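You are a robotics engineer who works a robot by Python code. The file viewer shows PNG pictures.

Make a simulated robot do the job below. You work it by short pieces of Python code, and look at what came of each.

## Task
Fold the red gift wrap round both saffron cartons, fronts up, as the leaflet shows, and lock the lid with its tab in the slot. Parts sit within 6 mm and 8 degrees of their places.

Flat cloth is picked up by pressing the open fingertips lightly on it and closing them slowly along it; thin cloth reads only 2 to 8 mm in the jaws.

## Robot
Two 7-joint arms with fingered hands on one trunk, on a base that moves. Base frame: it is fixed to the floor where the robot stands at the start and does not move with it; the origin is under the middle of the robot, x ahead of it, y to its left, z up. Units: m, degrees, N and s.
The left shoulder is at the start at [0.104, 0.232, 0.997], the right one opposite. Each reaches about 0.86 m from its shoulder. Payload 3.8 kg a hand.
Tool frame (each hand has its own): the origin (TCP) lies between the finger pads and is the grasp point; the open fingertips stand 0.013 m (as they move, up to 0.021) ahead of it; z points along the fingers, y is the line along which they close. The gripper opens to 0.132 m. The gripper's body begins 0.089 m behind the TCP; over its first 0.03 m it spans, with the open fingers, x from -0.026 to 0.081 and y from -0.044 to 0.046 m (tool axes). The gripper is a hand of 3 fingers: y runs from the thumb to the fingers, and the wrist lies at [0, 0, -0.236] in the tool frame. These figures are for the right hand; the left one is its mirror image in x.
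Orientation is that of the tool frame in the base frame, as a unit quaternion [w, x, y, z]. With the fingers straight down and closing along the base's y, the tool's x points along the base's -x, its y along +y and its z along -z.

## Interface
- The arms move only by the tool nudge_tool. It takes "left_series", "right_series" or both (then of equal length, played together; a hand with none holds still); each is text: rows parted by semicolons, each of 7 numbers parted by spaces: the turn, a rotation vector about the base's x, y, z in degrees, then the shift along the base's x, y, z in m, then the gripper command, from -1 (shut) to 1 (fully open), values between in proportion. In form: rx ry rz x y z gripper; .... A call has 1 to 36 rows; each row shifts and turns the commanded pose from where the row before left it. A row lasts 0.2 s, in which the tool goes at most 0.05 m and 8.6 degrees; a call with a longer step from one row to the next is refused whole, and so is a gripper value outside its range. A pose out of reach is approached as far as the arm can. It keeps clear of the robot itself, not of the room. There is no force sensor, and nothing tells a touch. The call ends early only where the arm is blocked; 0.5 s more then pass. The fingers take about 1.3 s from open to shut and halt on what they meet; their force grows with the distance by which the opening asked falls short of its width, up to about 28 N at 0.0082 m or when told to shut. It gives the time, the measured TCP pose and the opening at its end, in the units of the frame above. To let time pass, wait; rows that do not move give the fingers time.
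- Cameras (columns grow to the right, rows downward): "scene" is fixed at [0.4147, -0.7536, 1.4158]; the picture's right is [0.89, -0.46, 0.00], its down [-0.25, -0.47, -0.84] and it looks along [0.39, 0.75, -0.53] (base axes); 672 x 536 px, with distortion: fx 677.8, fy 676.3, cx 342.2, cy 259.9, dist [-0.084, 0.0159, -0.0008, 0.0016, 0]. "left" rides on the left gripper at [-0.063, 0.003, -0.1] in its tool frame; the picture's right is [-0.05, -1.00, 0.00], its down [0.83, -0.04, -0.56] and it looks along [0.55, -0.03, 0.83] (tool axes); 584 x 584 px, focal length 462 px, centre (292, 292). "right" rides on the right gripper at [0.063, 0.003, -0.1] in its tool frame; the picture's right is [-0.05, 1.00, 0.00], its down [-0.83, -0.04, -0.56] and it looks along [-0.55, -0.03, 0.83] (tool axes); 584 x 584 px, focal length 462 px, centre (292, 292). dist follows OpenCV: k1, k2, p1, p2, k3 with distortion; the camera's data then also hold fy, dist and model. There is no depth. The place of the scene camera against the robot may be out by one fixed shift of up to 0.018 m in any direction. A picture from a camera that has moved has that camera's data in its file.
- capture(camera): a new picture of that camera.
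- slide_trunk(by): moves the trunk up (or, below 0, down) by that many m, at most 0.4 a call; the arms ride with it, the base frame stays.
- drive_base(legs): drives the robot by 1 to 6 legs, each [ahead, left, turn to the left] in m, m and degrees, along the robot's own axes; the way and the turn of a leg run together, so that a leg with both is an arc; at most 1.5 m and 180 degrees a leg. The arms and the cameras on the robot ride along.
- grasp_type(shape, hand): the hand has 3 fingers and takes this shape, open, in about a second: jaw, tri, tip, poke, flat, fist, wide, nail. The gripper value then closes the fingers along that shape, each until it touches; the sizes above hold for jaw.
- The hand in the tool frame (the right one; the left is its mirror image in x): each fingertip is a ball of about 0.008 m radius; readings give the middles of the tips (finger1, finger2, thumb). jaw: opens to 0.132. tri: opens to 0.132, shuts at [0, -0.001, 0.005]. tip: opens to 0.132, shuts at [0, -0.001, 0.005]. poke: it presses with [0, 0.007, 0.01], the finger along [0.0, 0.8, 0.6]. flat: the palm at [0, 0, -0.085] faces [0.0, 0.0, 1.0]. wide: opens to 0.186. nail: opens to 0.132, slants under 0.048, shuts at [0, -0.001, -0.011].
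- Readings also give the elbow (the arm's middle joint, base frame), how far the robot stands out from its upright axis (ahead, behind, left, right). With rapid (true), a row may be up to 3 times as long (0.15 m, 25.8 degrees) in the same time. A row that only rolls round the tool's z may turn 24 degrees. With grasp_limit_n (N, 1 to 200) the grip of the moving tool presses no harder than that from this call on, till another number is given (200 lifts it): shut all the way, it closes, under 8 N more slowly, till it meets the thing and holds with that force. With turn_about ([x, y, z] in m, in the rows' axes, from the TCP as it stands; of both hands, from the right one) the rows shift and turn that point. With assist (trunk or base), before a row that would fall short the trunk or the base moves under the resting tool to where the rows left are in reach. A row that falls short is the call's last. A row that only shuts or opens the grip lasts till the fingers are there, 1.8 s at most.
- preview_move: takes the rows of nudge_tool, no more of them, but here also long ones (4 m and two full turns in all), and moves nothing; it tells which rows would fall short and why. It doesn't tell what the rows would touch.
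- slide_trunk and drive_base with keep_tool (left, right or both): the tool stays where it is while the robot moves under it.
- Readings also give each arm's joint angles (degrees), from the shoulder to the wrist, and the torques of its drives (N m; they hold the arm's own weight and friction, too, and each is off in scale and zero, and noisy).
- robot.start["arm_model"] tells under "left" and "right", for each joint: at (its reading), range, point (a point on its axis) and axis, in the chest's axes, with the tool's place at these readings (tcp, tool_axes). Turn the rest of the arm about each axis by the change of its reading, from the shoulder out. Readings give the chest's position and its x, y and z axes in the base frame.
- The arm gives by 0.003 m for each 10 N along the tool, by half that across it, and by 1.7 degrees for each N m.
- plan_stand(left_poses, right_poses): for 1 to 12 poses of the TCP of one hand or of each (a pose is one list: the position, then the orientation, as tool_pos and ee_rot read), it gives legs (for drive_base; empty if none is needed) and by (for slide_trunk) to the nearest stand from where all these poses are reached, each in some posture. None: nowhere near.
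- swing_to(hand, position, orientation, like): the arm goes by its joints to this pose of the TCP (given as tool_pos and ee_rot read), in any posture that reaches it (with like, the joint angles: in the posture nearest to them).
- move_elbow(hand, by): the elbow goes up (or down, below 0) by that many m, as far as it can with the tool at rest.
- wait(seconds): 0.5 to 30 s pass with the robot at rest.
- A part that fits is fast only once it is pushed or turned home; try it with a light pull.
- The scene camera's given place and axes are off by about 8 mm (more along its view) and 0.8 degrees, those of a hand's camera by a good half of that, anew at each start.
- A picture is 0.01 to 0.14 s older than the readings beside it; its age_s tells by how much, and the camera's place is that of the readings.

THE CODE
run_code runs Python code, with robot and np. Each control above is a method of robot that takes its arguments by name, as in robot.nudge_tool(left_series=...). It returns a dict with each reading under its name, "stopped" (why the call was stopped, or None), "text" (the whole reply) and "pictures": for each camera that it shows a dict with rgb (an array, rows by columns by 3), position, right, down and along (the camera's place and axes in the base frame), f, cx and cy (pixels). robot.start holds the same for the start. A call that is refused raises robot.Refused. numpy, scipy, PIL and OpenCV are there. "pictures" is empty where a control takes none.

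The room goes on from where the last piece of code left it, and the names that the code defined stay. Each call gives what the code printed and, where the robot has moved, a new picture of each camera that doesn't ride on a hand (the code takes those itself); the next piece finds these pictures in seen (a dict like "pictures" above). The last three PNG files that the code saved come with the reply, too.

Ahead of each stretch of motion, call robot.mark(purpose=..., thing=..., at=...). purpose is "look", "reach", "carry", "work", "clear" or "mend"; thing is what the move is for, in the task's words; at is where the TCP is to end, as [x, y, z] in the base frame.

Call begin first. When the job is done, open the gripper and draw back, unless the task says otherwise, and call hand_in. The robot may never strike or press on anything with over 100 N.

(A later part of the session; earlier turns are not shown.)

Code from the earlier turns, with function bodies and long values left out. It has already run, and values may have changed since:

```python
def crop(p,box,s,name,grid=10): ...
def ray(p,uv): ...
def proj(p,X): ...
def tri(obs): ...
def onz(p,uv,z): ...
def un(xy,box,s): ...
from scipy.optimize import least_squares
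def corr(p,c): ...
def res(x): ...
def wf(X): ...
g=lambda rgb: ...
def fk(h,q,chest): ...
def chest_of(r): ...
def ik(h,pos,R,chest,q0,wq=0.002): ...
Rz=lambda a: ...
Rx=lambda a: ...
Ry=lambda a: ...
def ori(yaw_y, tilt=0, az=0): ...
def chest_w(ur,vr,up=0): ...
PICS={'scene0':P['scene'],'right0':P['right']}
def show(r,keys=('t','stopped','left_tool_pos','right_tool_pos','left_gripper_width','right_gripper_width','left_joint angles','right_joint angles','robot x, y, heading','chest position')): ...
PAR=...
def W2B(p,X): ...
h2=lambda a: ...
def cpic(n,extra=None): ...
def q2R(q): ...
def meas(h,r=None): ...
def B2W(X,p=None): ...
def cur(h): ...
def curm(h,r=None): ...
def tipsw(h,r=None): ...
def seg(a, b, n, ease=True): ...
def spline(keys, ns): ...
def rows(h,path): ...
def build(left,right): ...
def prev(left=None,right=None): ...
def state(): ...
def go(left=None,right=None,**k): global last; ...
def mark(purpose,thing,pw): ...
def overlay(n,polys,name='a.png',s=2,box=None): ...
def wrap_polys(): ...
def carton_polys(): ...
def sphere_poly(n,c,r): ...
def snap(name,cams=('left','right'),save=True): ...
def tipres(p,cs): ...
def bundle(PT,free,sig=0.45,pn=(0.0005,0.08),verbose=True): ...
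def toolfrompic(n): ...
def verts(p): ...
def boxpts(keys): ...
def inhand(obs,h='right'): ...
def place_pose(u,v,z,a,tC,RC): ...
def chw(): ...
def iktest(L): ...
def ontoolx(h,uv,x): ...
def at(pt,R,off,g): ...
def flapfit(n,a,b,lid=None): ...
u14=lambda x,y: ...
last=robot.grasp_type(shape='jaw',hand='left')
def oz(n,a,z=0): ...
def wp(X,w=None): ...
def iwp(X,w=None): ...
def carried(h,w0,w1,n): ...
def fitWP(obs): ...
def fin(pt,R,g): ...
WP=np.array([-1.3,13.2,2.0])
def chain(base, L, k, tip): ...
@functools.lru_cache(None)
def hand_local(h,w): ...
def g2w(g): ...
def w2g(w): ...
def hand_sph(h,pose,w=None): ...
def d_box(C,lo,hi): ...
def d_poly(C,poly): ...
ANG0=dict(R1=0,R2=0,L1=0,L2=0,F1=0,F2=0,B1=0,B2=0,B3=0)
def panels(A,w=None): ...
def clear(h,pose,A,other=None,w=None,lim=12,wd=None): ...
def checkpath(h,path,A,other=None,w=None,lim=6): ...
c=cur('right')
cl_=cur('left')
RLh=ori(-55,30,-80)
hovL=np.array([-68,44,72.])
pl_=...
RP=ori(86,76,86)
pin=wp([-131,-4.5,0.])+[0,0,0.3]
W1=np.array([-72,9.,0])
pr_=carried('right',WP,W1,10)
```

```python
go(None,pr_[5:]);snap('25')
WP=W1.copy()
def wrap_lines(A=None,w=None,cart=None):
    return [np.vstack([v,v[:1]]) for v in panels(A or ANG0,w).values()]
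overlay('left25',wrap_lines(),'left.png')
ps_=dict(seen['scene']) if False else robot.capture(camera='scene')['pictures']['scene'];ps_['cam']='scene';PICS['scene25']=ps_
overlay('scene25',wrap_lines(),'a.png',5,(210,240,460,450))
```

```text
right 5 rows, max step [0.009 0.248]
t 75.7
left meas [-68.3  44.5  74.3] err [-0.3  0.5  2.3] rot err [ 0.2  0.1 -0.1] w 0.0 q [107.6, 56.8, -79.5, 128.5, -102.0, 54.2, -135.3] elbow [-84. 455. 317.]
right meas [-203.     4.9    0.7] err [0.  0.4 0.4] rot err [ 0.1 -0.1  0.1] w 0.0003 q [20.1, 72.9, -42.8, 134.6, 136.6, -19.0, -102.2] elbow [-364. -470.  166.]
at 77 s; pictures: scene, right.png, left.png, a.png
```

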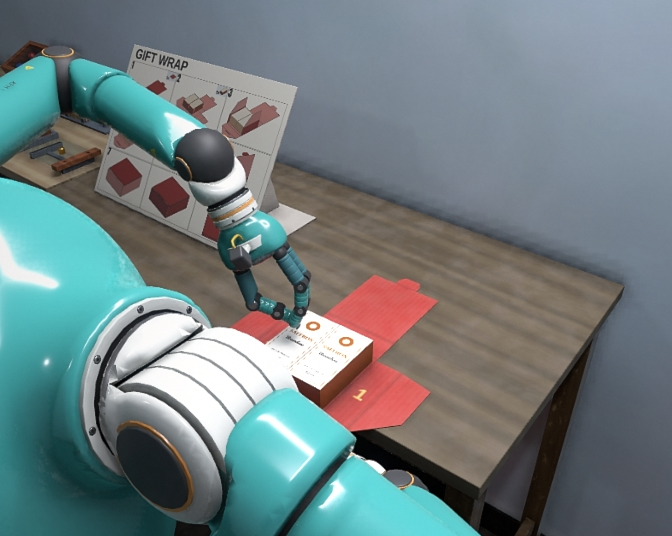

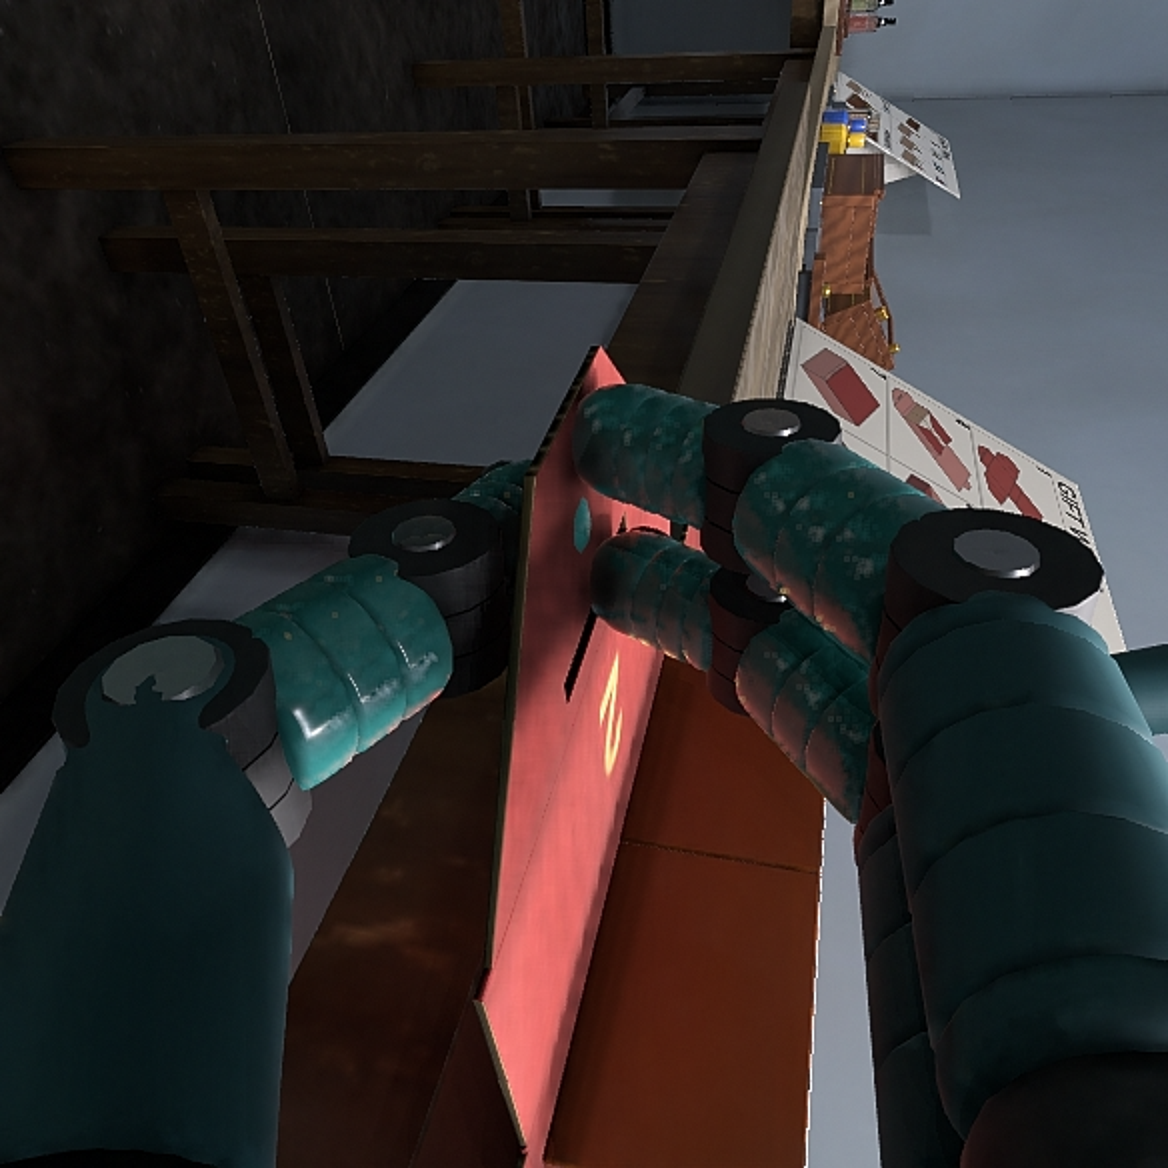

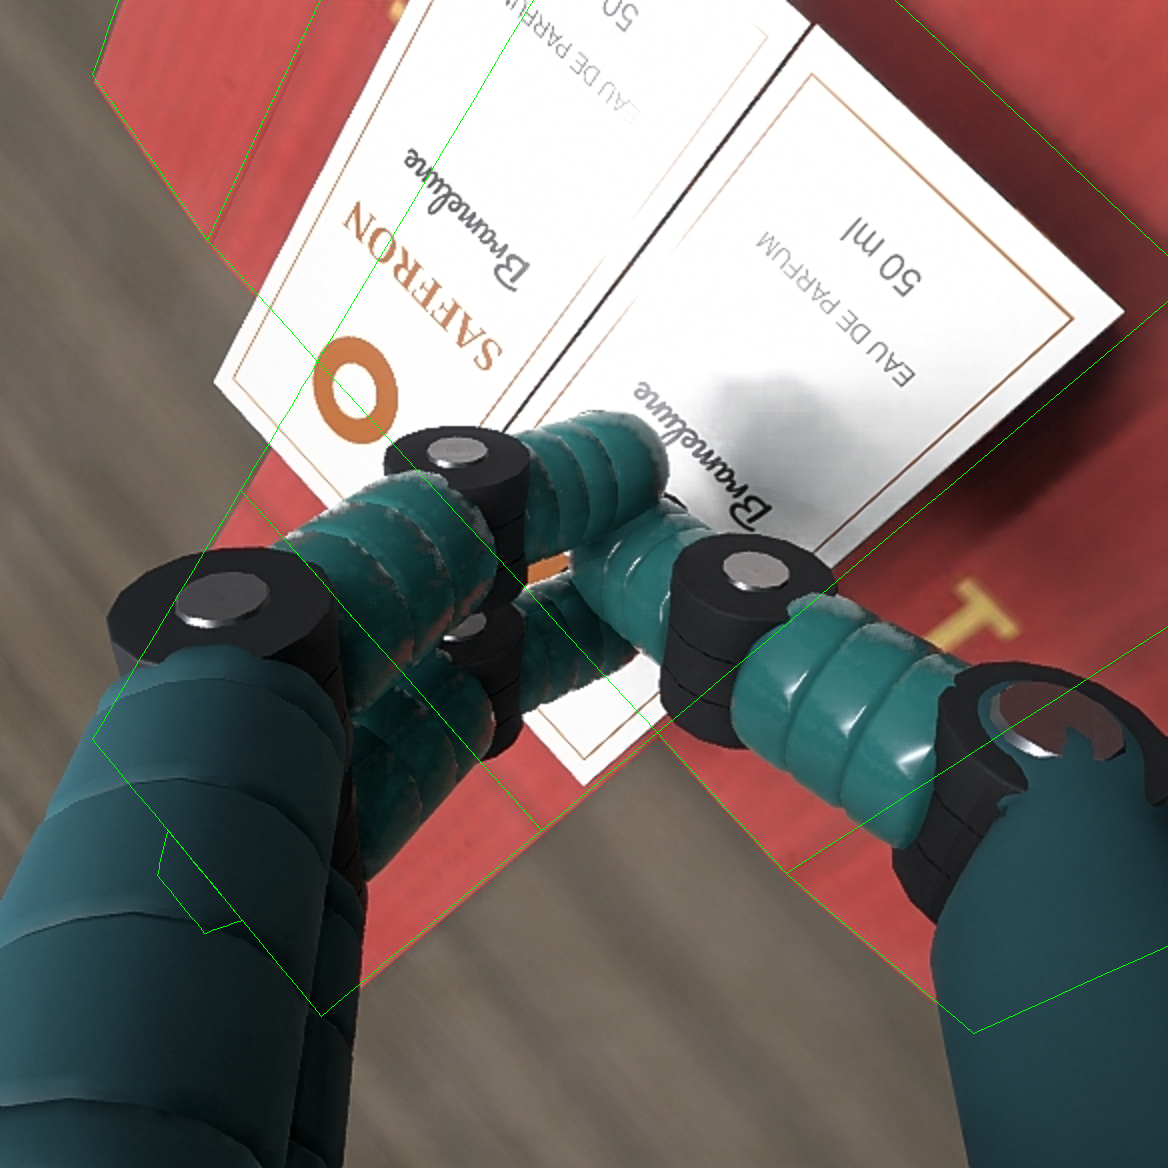

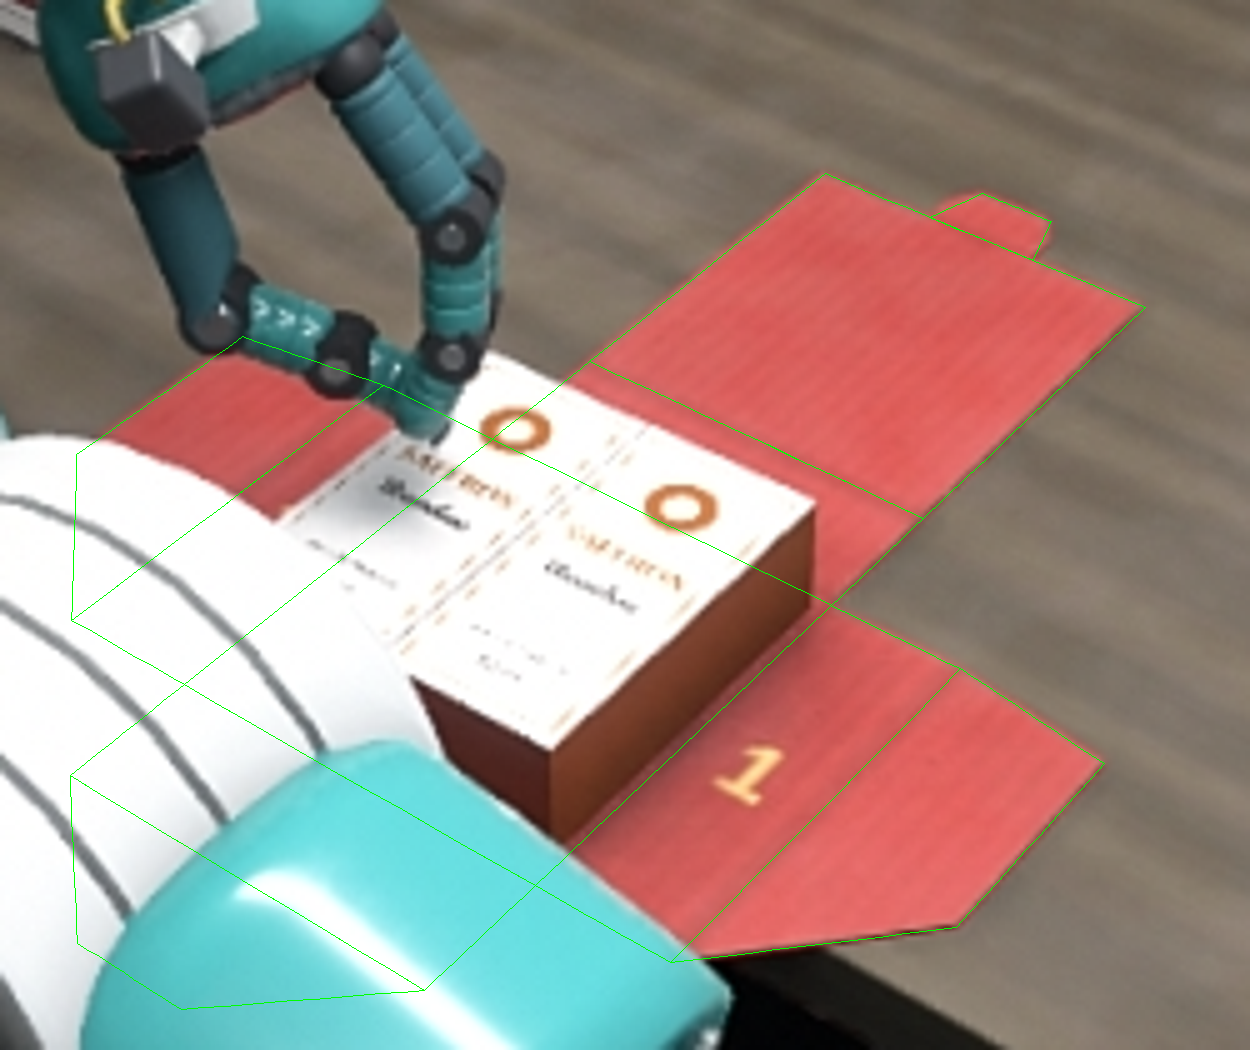

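```python
def th(pt,az,tilt,w,laz=None):
    R=ori(az,tilt,az if laz is None else laz);return at(wp(pt),R,np.array([0,-(w/2+9.3),4.]),w2g(w))
tl_=np.array(last['left_fingertips'])*1000@RLh.T;print(tl_)
low=min(tl_[0,2]-8,tl_[1,2]-8,tl_[2,2]-9.7);holdL=(wp([6,36,37.5-low-1.2-1.6]),RLh,-1);print(holdL[0])
c=cur('right')
k0=th([-53,-97,-17],82,70,70)
app=spline([c,(c[0]+[0,-4,0],c[1],w2g(28)),(c[0]+[10,-62,8],ori(85,74,85),w2g(60)),th([-80,-100,-22],83,71,70),k0],[2,3,3,2])
checkpath('right',app,ANG0,[holdL])
keys=[k0,th([-52,-99,4],82,69,70),th([-42,-101,28],84,66,70),th([-16,-91,54],87,63,70),th([8,-70,68],90,60,70),th([15,-50,69],90,57,70),th([16,-34,59],90,52,70),th([16,-27,50],90,48,70)]
swR=spline(keys,[3,3,4,4,3,3,2])
def flap_state(h,pose,side,A):
    # smallest fold that keeps the thumb outside: wall first, then top flap
    C,r,tag=hand_sph(h,pose);m=tag=='thumb';A=dict(A)
    def gap(t):
        A[side+'1'],A[side+'2']=min(t,93),max(0,t-93);P_=panels(A)
        return min((d_poly(C[m],P_[side+k])-r[m]).min() for k in'12')-0.5
    t=200
    while t>0 and gap(t)>0: t-=1
    gap(t+1);return dict(A)
As=[flap_state('right',p_,'R',ANG0) for p_ in swR]
print([(a['R1'],a['R2']) for a in As])
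for i,(p_,a) in enumerate(zip(swR,As)):
    c_=clear('right',p_,a,holdL,lim=14);print(i,{k:v for k,v in c_.items() if not(k[0]=='R' and v[1]=='thumb')})
r=prev(None,app+swR)
```

```text
[[ -7.4662 -10.4119   0.0908]
 [ 12.4207   2.0649  -4.894 ]
 [ -0.7379   0.6396  -2.7471]]
[-66.     45.     47.594]
right 0 [-203.    3.    0.] {'F2': (5.6, 'finger')}
[(1, 0), (9, 0), (19, 0), (30, 0), (38, 0), (45, 0), (51, 0), (58, 0), (64, 0), (69, 0), (74, 0), (79, 0), (85, 0), (90, 0), (93, 5), (93, 20), (93, 32), (93, 44), (93, 57), (93, 70), (93, 80), (93, 89)]
0 {'table': (7.6, 'thumb')}
1 {'table': (7.2, 'thumb')}
2 {'table': (7.6, 'thumb')}
3 {'table': (10.2, 'thumb')}
4 {}
5 {}
6 {}
7 {}
8 {}
9 {}
10 {}
11 {}
12 {}
13 {}
14 {}
15 {}
16 {}
17 {}
18 {'other': (7.4, 'finger')}
19 {'cartons': (13.2, 'thumb'), 'other': (-1.2, 'finger')}
20 {'cartons': (9.0, 'thumb'), 'other': (-8.4, 'finger')}
21 {'cartons': (4.2, 'thumb'), 'other': (-11.6, 'finger')}
right 32 rows, max step [0.025 2.   ]
every row is in reach
right fingertips at the last pose, as now bent (base frame): [[0.713, -0.11, 0.867], [0.735, -0.098, 0.868], [0.729, -0.114, 0.857]]
at 80 s; pictures: scene
```

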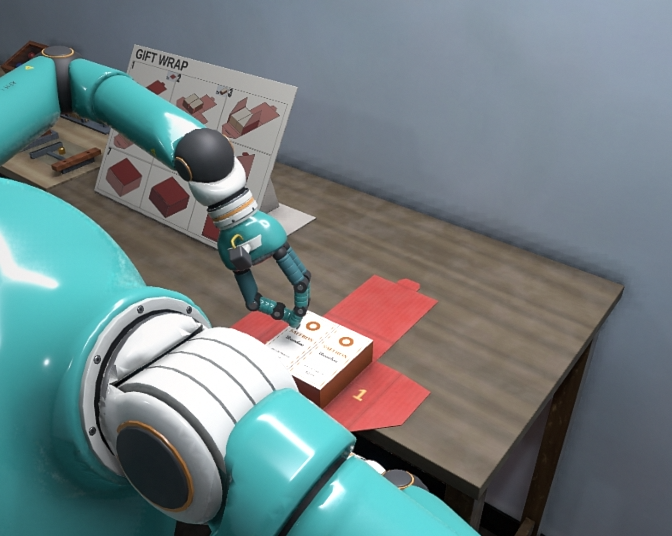

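```python
mark('reach','gift wrap flap 1 (right)',k0[0])
pl_=spline([cur('left'),(holdL[0]+[0,0,6],RLh,-1),holdL],[5,3])
go(pl_,app,grasp_limit_n=20);snap('26',cams=('right',),save=False)
mark('work','gift wrap flap 1 (right)',swR[13][0])
go(None,swR[:6]);snap('27');print(last['right_fingertips'])
overlay('right27',wrap_lines(As[5]),'right.png')
```

```text
left 10 rows, max step [0.005 0.   ]
right 10 rows, max step [0.025 1.202]
t 82.0
left meas [-65.5  44.7  53.2] err [ 0.5 -0.3  5.6] rot err [ 0.1 -0.3 -0.2] w 0.0 q [104.9, 56.1, -80.9, 127.8, -106.0, 52.9, -135.5] elbow [-86. 455. 306.]
right meas [-123.6  -76.4   25.5] err [-0.2  0.3 -0.5] rot err [0.2 0.2 0.3] w 0.0693 q [16.1, 79.9, -21.9, 126.1, 141.3, -33.8, -92.9] elbow [-363. -483.  211.]
right 6 rows, max step [0.009 1.202]
t 83.8
left meas [-65.5  44.8  53.5] err [ 0.5 -0.2  5.9] rot err [ 0.1 -0.3 -0.2] w 0.0 q [105.1, 56.2, -80.7, 127.9, -105.8, 53.0, -135.4] elbow [-88. 457. 303.]
right meas [-112.6  -77.2   70.4] err [-0.1  0.5  0.3] rot err [-0.2  0.1  0.4] w 0.0694 q [19.9, 87.6, -17.0, 129.9, 140.5, -34.9, -82.0] elbow [-346. -483.  253.]
[[0.0119, 0.0437, 0.0049], [-0.0123, 0.0422, 0.0047], [0.0, -0.0438, 0.0041]]
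at 84 s; pictures: scene, left.png, right.png
```

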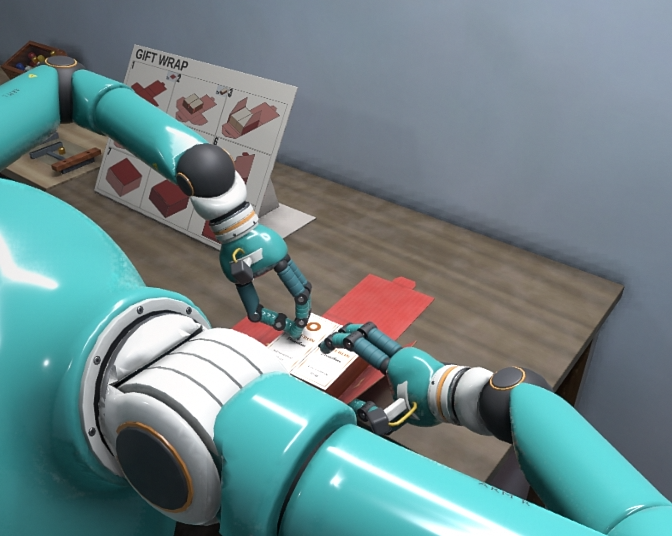

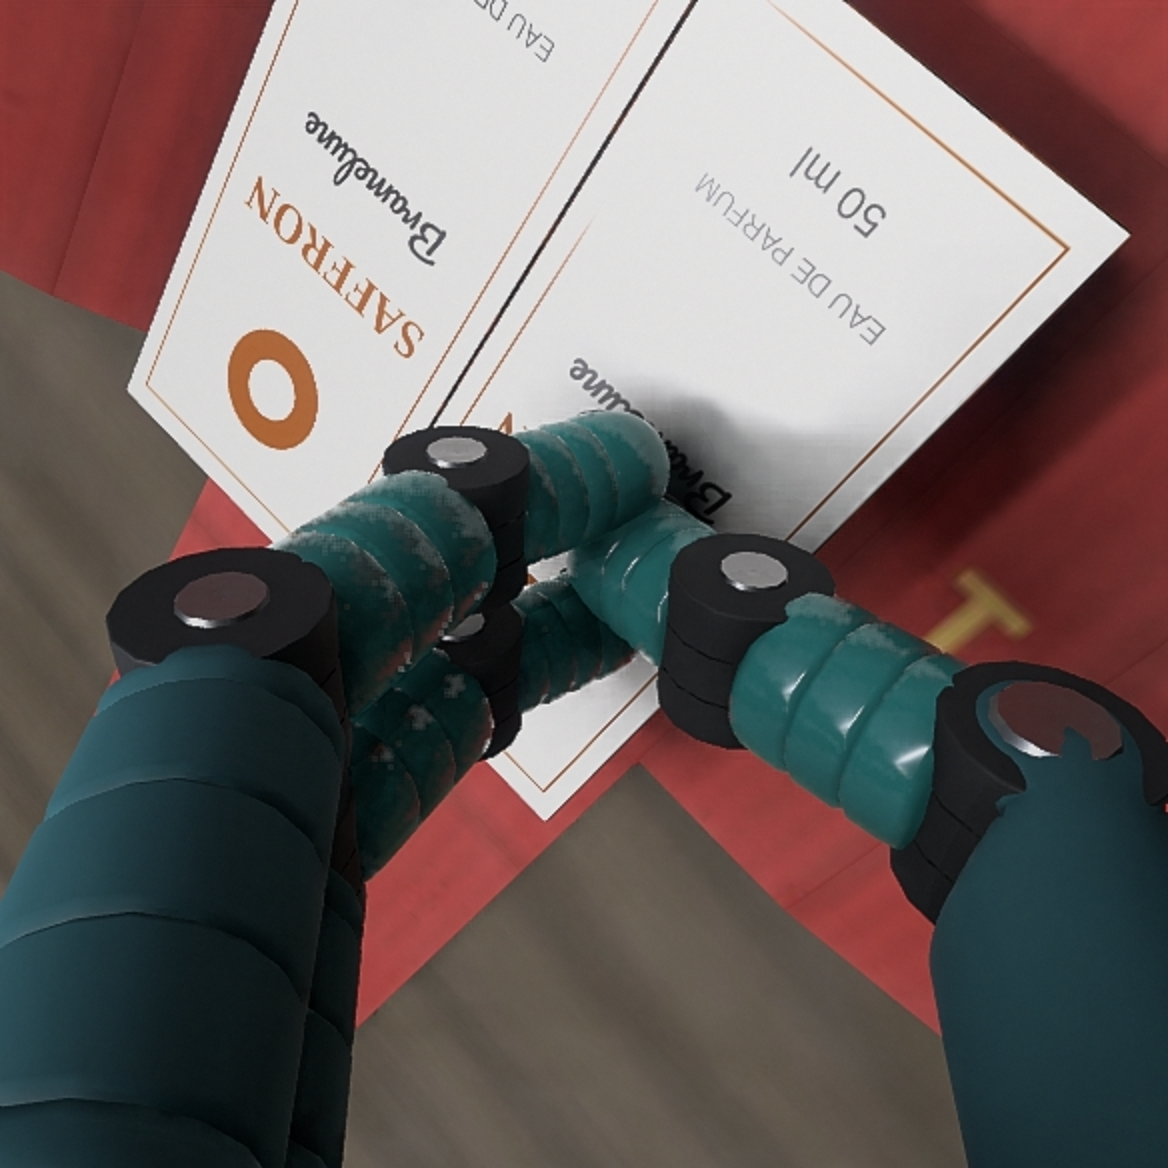

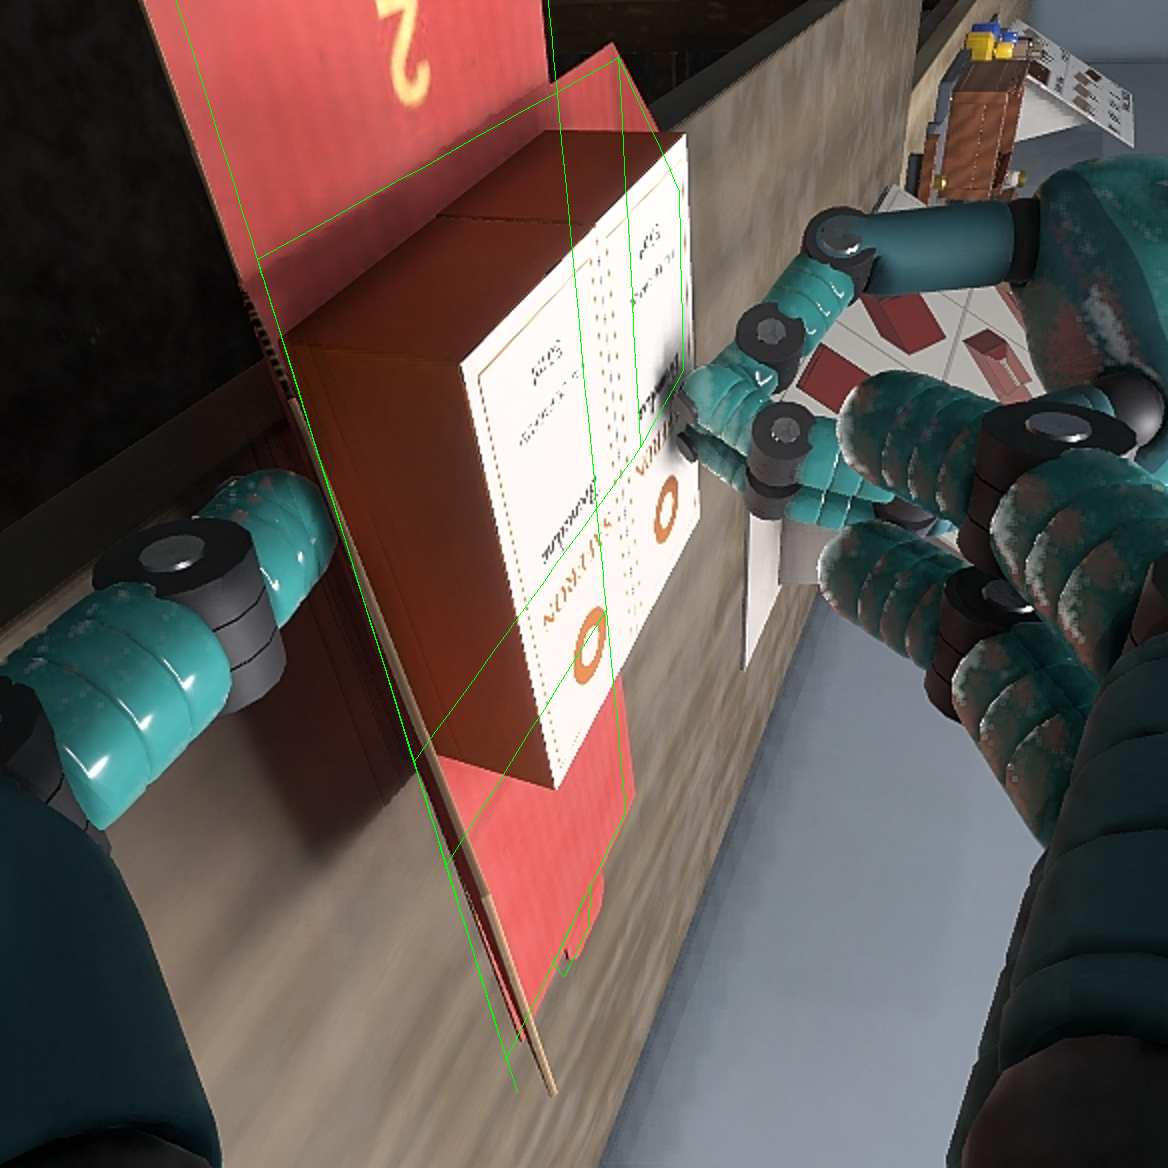

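```python
def scene_snap(name):
    p=robot.capture(camera='scene')['pictures']['scene'];p['cam']='scene';PICS['scene'+name]=p
scene_snap('27')
def fitstate(obs,free,A,w=None,sig=1.0):
    # obs: (picture, panel, corner index, pixel at 2x); fits wrap pose and the named angles
    w0=np.array(WP if w is None else w,float);names=sorted({o[0] for o in obs})
    def f(x):
        a=dict(A);a.update(zip(free,x[3:3+len(free)]));P_=panels(a,x[:3]);e=x[3+len(free):].reshape(-1,6)
        cams={n:cpic(n,np.r_[e[i,:3]/1000,np.radians(e[i,3:])]) for i,n in enumerate(names)}
        r=[(proj(cams[n],W2B(PAR,P_[k][i]))[0]-h2(px))/sig for n,k,i,px in obs]
        return np.concatenate(r+[(e[:,:3]/0.7).ravel(),(e[:,3:]/0.15).ravel(),(x[:3]-w0)/[15,15,8],(x[3:3+len(free)]-[A[k] for k in free])/90])
    s=least_squares(f,np.r_[w0,[A[k] for k in free],np.zeros(6*len(names))]);a=dict(A);a.update({k:round(float(v),1) for k,v in zip(free,s.x[3:])})
    print('WP',np.round(s.x[:3],1),{k:a[k] for k in free},'res',np.round(s.fun[:2*len(obs)],1));return s.x[:3],a
WP,ANG=fitstate([('right27','L1',3,(613,43)),('right27','B2',2,(635,797)),('right27','B2',3,(521,1041)),('right27','R2',2,(553,1095)),('right27','R2',3,(487,895)),('right27','R1',3,(292,398)),('left27','base',2,(641,764))],['R1','R2'],dict(ANG0,R1=45))
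overlay('scene27',wrap_lines(ANG),'a.png',5,(210,240,460,450));overlay('right26',wrap_lines(ANG0),'b.png')
print('cartons',[np.round(iwp(oz('left27',a,37.5)),1) for a in[(1131,235),(544,821),(126,388)]],[np.round(iwp(oz('right27',a,37.5)),1) for a in[(461,365),(556,788),(686,134),(701,518)]])
```

```text
WP [-71.9   6.3   2.8] {'R1': 48.4, 'R2': 0.2} res [-0.1  0.1 -0.1 -0.7 -0.2  0.6  0.5 -0.2 -0.7 -0.5  0.1  0.4 -0.1 -0.2]
cartons [array([-56.3,  53.2,  37.5]), array([61.4, 54.2, 37.5]), array([ 62.6, -57.5,  37.5])] [array([-53.6, -55.1,  37.5]), array([ 65.9, -53.8,  37.5]), array([-55.2,  59. ,  37.5]), array([66.3, 61.7, 37.5])]
at 86 s; pictures: a.png, b.png
```

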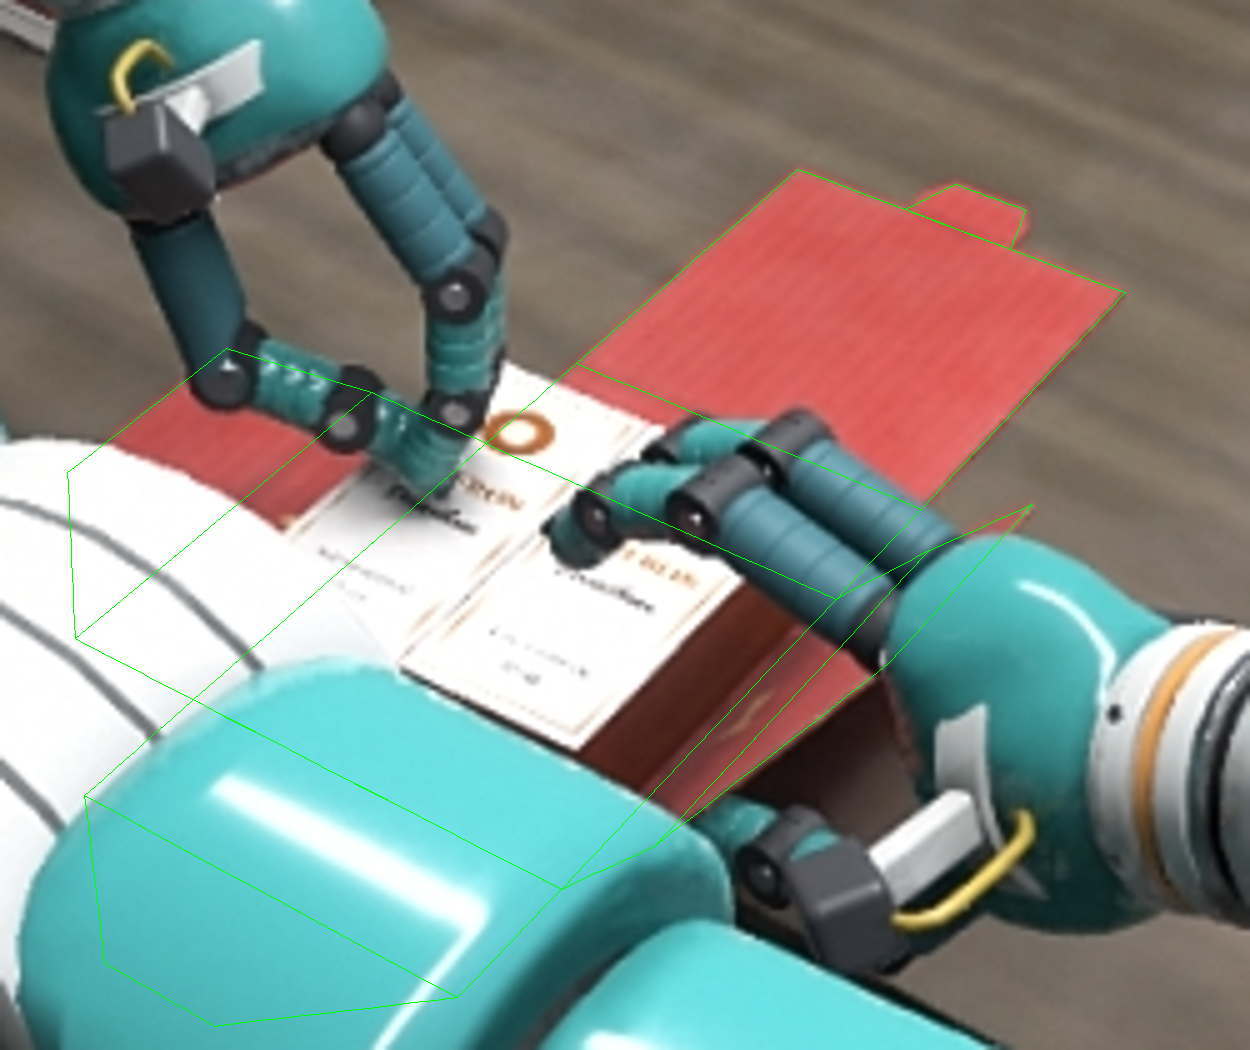

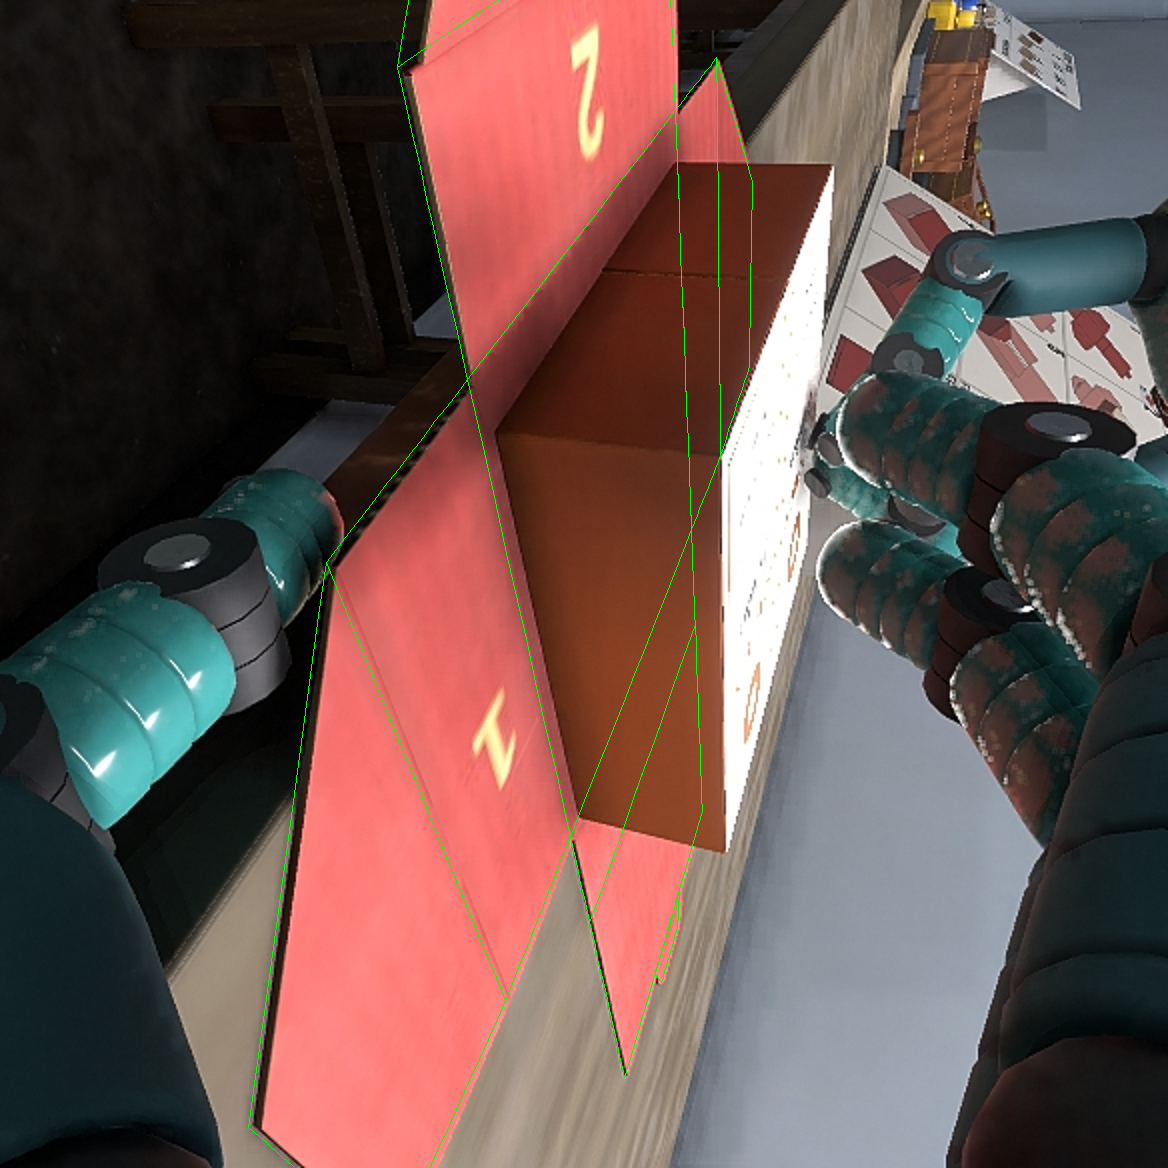

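```python
y=WP[2]
keys=[cur('right'),th([-16,-91,54],87+y,63,70),th([8,-70,68],90+y,60,70),th([15,-50,70],90+y,57,70),th([16,-34,60],90+y,52,70),th([16,-27,50.5],90+y,48,70)]
swR=spline(keys,[4,4,3,3,3])
k0L=th([-55,97,-17],-80,70,70)
pl_=[(holdL[0]+[0,0,1.5],RLh,-1)]*9+spline([(holdL[0]+[0,0,1.5],RLh,-1),(holdL[0]+[-2,18,12],ori(-56,33,-80),-1),(np.array([-110,115,62.]),ori(-68,52,-80),w2g(25)),th([-88,112,-8],-79,68,66),k0L],[2,5,5,3])
pr_=swR+[swR[-1]]*(len(pl_)-len(swR))
As=[flap_state('right',p_,'R',ANG0) for p_ in pr_]
for i,(p_,a) in enumerate(zip(pr_[:17],As)):
    c_=clear('right',p_,a,pl_[i],lim=12);print(i,a['R1'],a['R2'],{k:v for k,v in c_.items() if not(k[0]=='R' and v[1]=='thumb')})
checkpath('left',pl_[9:],As[9:],pr_[9:])
r=prev(pl_,pr_)
iktest([('left','k0',k0L[0],k0L[1])])
```

```text
0 55 0 {}
1 60 0 {}
2 65 0 {}
3 69 0 {}
4 73 0 {}
5 79 0 {}
6 84 0 {}
7 90 0 {}
8 93 4 {}
9 93 19 {}
10 93 31 {}
11 93 43 {}
12 93 57 {}
13 93 68 {}
14 93 76 {'cartons': (10.9, 'thumb')}
15 93 83 {'cartons': (7.8, 'thumb')}
16 93 88 {'cartons': (4.7, 'thumb')}
left 0 [-67.  54.  56.] {'cartons': (2.1, 'thumb')}
left 24 rows, max step [0.018 4.489]
right 24 rows, max step [0.011 1.667]
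left hand would fall short: row 17, 18, 19, 20 (row 17: joint 4 at its end (1 is at the shoulder); short by 0.009 m and 3.0 degrees; another posture of the arm reaches the last pose; with assist the robot looks for a place from which the rows are in reach)
left fingertips at the last pose, as now bent (base frame): [[0.62, -0.081, 0.809], [0.639, -0.067, 0.81], [0.627, -0.071, 0.806]]
right fingertips at the last pose, as now bent (base frame): [[0.703, -0.09, 0.895], [0.724, -0.079, 0.895], [0.74, -0.135, 0.831]]
left k0 [  58.   74.  -70.  137. -146.    5. -162.] 0.0 0.0 [-232.  584.  202.]
at 88 s; pictures: scene
```

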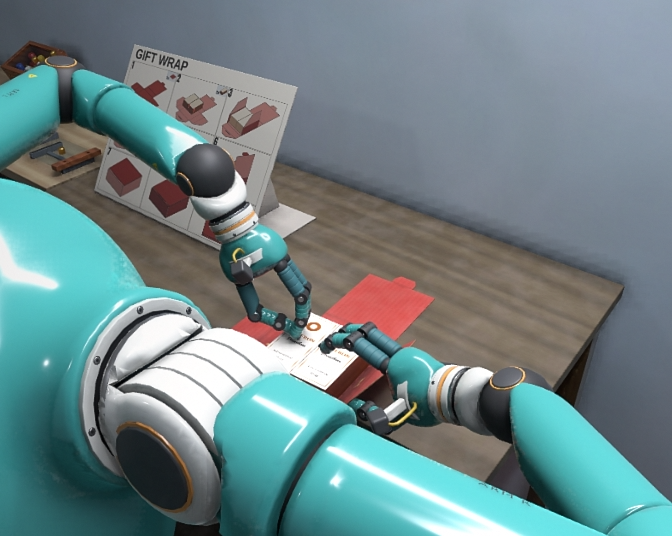

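```python
k0L=th([-55,97,-17],-85,70,70)
pl_=[(holdL[0]+[0,0,1.5],RLh,-1)]*9+spline([(holdL[0]+[0,0,1.5],RLh,-1),(holdL[0]+[2,18,12],ori(-57,33,-84),-1),(np.array([-70,112,54.]),ori(-74,56,-88),w2g(6)),(np.array([-140,122,38.]),ori(-85,71,-87),w2g(36)),th([-84,104,-18],-86,72,66),k0L],[2,5,4,2,2])
pr_=swR+[swR[-1]]*(len(pl_)-len(swR));As+=[As[-1]]*3
checkpath('left',pl_[9:],As[9:],pr_[9:])
r=prev(pl_,pr_)
```

```text
left 0 [-65.  54.  56.] {'cartons': (2.5, 'thumb')}
left 24 rows, max step [0.023 5.608]
right 24 rows, max step [0.011 1.667]
every row is in reach
left fingertips at the last pose, as now bent (base frame): [[0.618, -0.081, 0.809], [0.639, -0.068, 0.809], [0.627, -0.071, 0.806]]
right fingertips at the last pose, as now bent (base frame): [[0.703, -0.09, 0.895], [0.724, -0.079, 0.895], [0.741, -0.137, 0.831]]
at 90 s; pictures: scene
```

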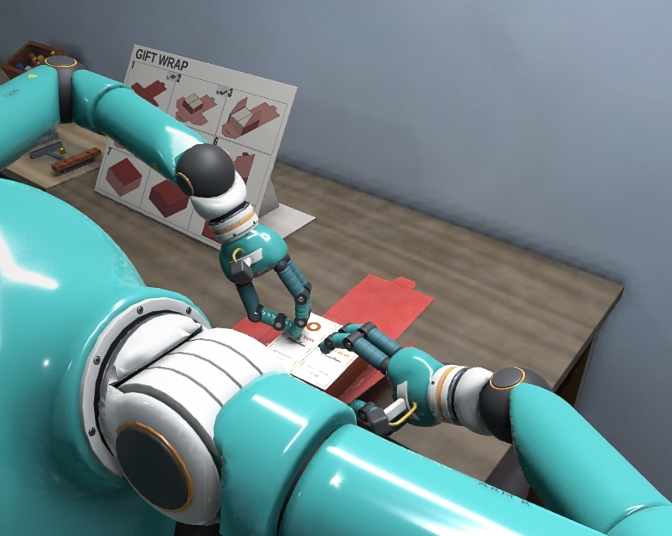

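```python
pl_=[pl_[0]]*2+pl_;pr_=swR+[swR[-1]]*(len(pl_)-len(swR));As+=[As[-1]]*3
checkpath('right',pr_[9:17],As[9:17],pl_[9:17],lim=4)
mark('work','gift wrap flap 1 (right)',swR[-1][0])
go(pl_[:-2],pr_[:-2]);snap('28');print(last['right_fingertips'],tipsw('right'))
```

```text
right 0 [-56. -30. 109.] {'R2': (0.2, 'thumb')}
right 1 [-56. -22. 109.] {'R2': (0.1, 'thumb')}
right 2 [-56. -15. 107.] {'R2': (0.3, 'thumb')}
right 3 [-55.  -8. 102.] {'R2': (0.3, 'thumb')}
right 4 [-55.  -3.  97.] {'R2': (0.2, 'thumb')}
right 5 [-56.   1.  94.] {'R2': (0.3, 'thumb')}
right 6 [-56.   4.  90.] {'R2': (0.5, 'thumb')}
right 7 [-56.   7.  86.] {'R2': (0.0, 'thumb')}
left 24 rows, max step [0.023 5.608]
right 24 rows, max step [0.011 1.667]
t 96.8
left meas [-158.7   97.4   25.6] err [1.5 0.5 2.1] rot err [ 0.3  0.  -0.2] w 0.0646 q [67.7, 77.6, -84.9, 136.6, -137.6, -4.7, -173.6] elbow [-217.  584.  234.]
right meas [-54.7   7.2  86.5] err [1.3 0.5 0.4] rot err [0.1 0.3 0.2] w 0.0695 q [70.7, 73.7, -47.2, 124.4, 107.1, -50.4, -37.8] elbow [-195. -427.  244.]
[[0.0119, 0.0437, 0.0049], [-0.0123, 0.0422, 0.0047], [0.0, -0.0438, 0.0041]] [[-68.1388  39.3546 115.8233]
 [-43.9171  39.4733 114.7146]
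 [-53.4991 -18.9546  51.1378]]
at 97 s; pictures: scene, left.png, right.png
```

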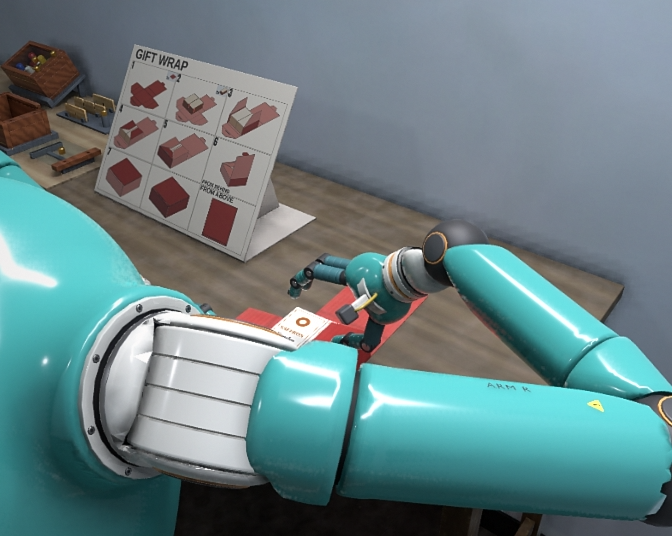

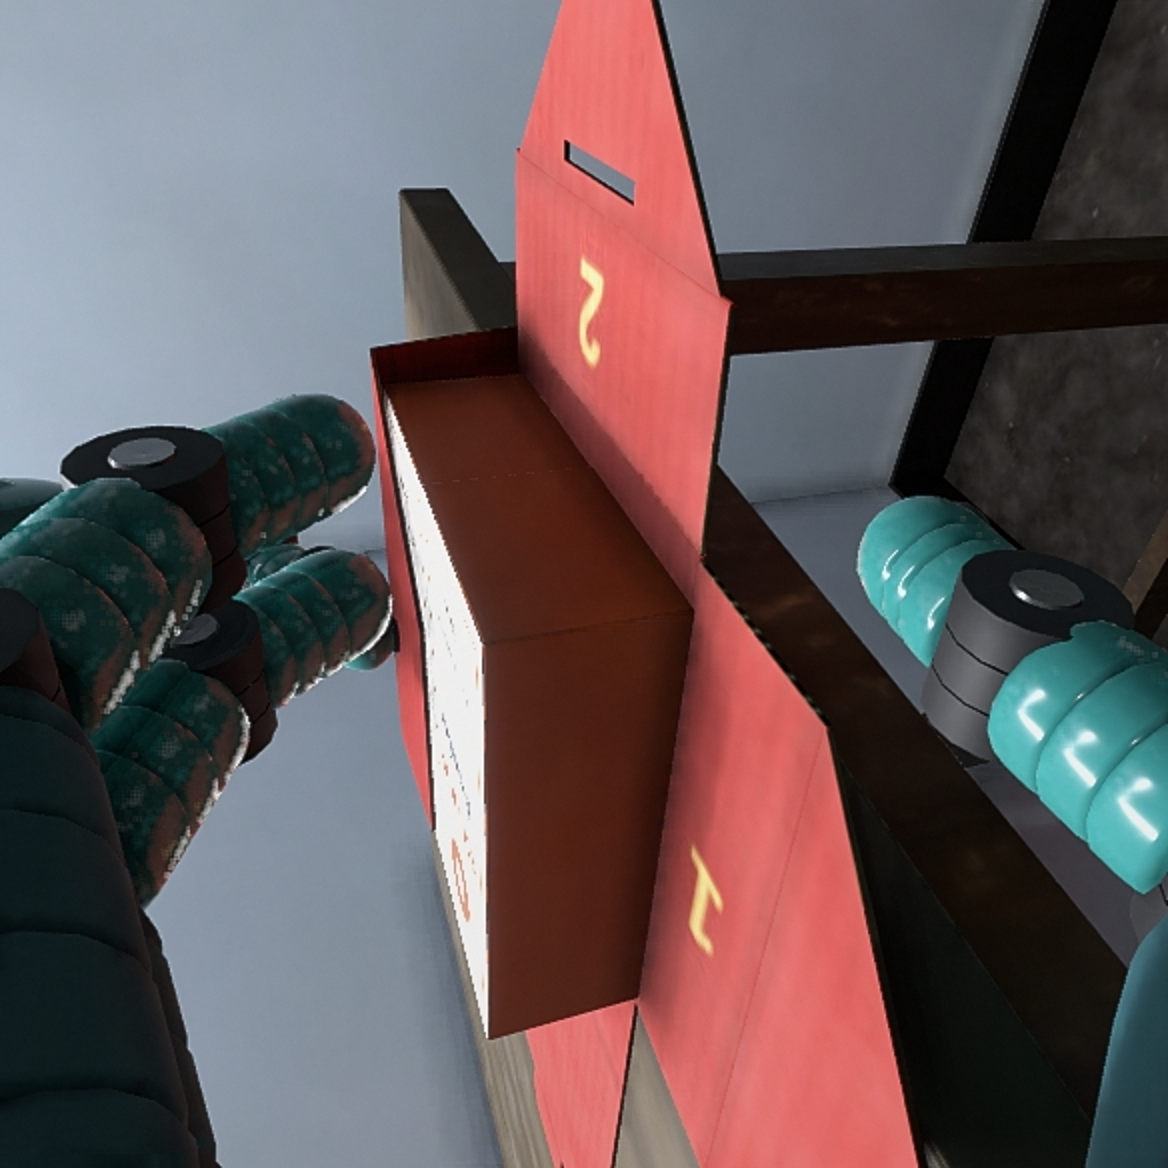

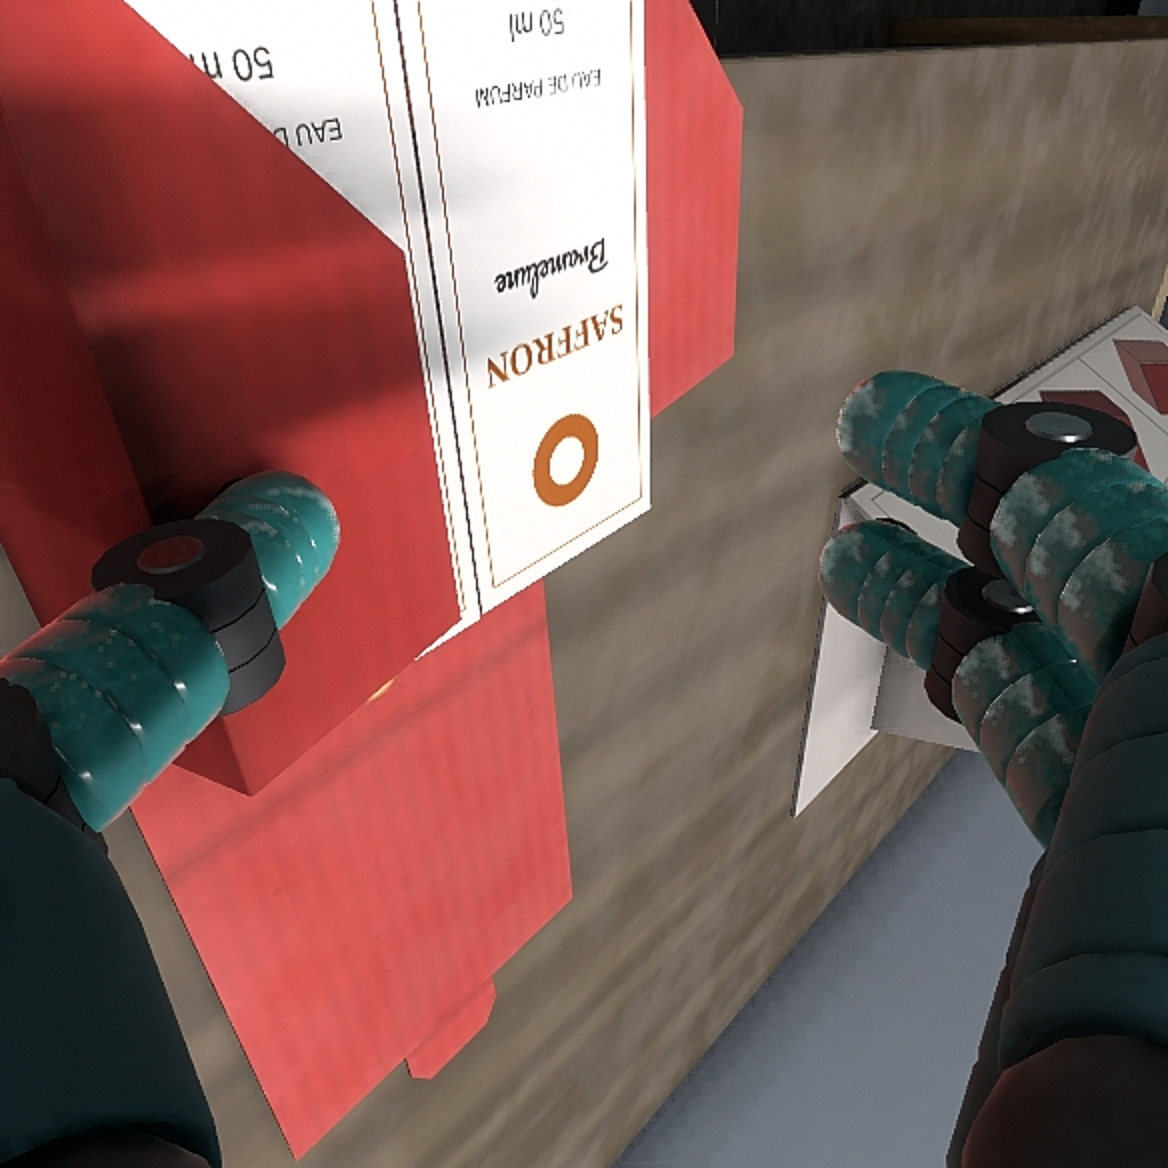

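```python
WP,ANG=fitstate([('right28','R2',3,(404,251)),('right28','R2',2,(462,619)),('right28','R2',1,(251,797)),('right28','L2',3,(743,105)),('right28','L2',2,(734,355)),('right28','B2',2,(572,897)),('right28','B2',3,(298,1161)),
('left28','R1',3,(371,349)),('left28','L1',3,(828,728)),('left28','L1',0,(702,560)),('left28','L1',1,(637,1006)),('left28','F1',3,(517,149)),('left28','F1',2,(731,301))],['R1','R2','F1'],dict(ANG0,R1=92,R2=90))
print('cartons',[np.round(iwp(oz('left28',a,0)),1) for a in[(693,607),(638,999),(525,376)]],[np.round(iwp(oz('right28',a,38.5)),1) for a in[(651,508),(481,613)]])
y=WP[2]
k0L=th([-55,97,-17],-85,70,70)
keysL=[cur('left'),k0L,th([-54,99,4],-84,69,70),th([-44,101,28],-82,66,70),th([-16,91,54],-78,62,70),th([8,70,68],-74,57,70),th([15,50,70],-72,54,70),th([16,34,60],-70,50,70),th([16,27,49.5],-70,47,70)]
swL=spline(keysL,[3,3,3,4,4,3,3,3])
AsL=[flap_state('left',p_,'L',ANG) for p_ in swL]
c=cur('right');hR=th([16,-27,48.7],90+y,44,10)
pr_=spline([c,th([16,-27,49],90+y,48,70),th([16,-27,48.7],90+y,46,30),hR],[2,4,3])
for i,(p_,a) in enumerate(zip(swL,AsL)):
    c_=clear('left',p_,a,pr_[min(i,len(pr_)-1)],lim=12);print(i,a['L1'],a['L2'],{k:v for k,v in c_.items() if not(k[0]=='L' and v[1]=='thumb')})
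r=prev(swL,None)
```

```text
WP [-72.7  16.6   3.3] {'R1': 103.8, 'R2': 76.8, 'F1': 1.3} res [-0.3 -0.4 -0.1  1.   0.7 -0.7 -0.3  0.8 -0.5 -0.3  0.7 -0.4 -0.7 -0.7 -1.  -0.8  1.2 -0.9 -0.6 -0.3 -0.2 -0.8 -0.1  0.7  0.2  1.5]
cartons [array([-55. ,  60.2,   0. ]), array([64.3, 60.9,  0. ]), array([-53.7, -52.3,   0. ])] [array([62.5, 62.8, 38.5]), array([62.1,  6.4, 38.5])]
0 1 0 {}
1 1 0 {}
2 1 0 {}
3 1 0 {}
4 7 0 {}
5 19 0 {}
6 30 0 {}
7 38 0 {}
8 45 0 {}
9 51 0 {}
10 58 0 {}
11 64 0 {}
12 69 0 {}
13 74 0 {}
14 79 0 {}
15 85 0 {}
16 90 0 {}
17 93 5 {}
18 93 19 {'other': (11.3, 'finger')}
19 93 31 {'other': (7.2, 'finger')}
20 93 43 {'other': (0.9, 'finger')}
21 93 57 {'other': (-6.8, 'finger')}
22 93 68 {'other': (-10.7, 'finger')}
23 93 76 {'cartons': (10.7, 'thumb'), 'other': (-11.9, 'finger')}
24 93 84 {'cartons': (7.2, 'thumb'), 'other': (-12.0, 'finger')}
25 93 90 {'cartons': (3.7, 'thumb'), 'other': (-11.5, 'finger')}
left 26 rows, max step [0.013 1.601]
every row is in reach
left fingertips at the last pose, as now bent (base frame): [[0.744, -0.13, 0.893], [0.76, -0.113, 0.892], [0.712, -0.081, 0.834]]
at 97 s; pictures: scene
```

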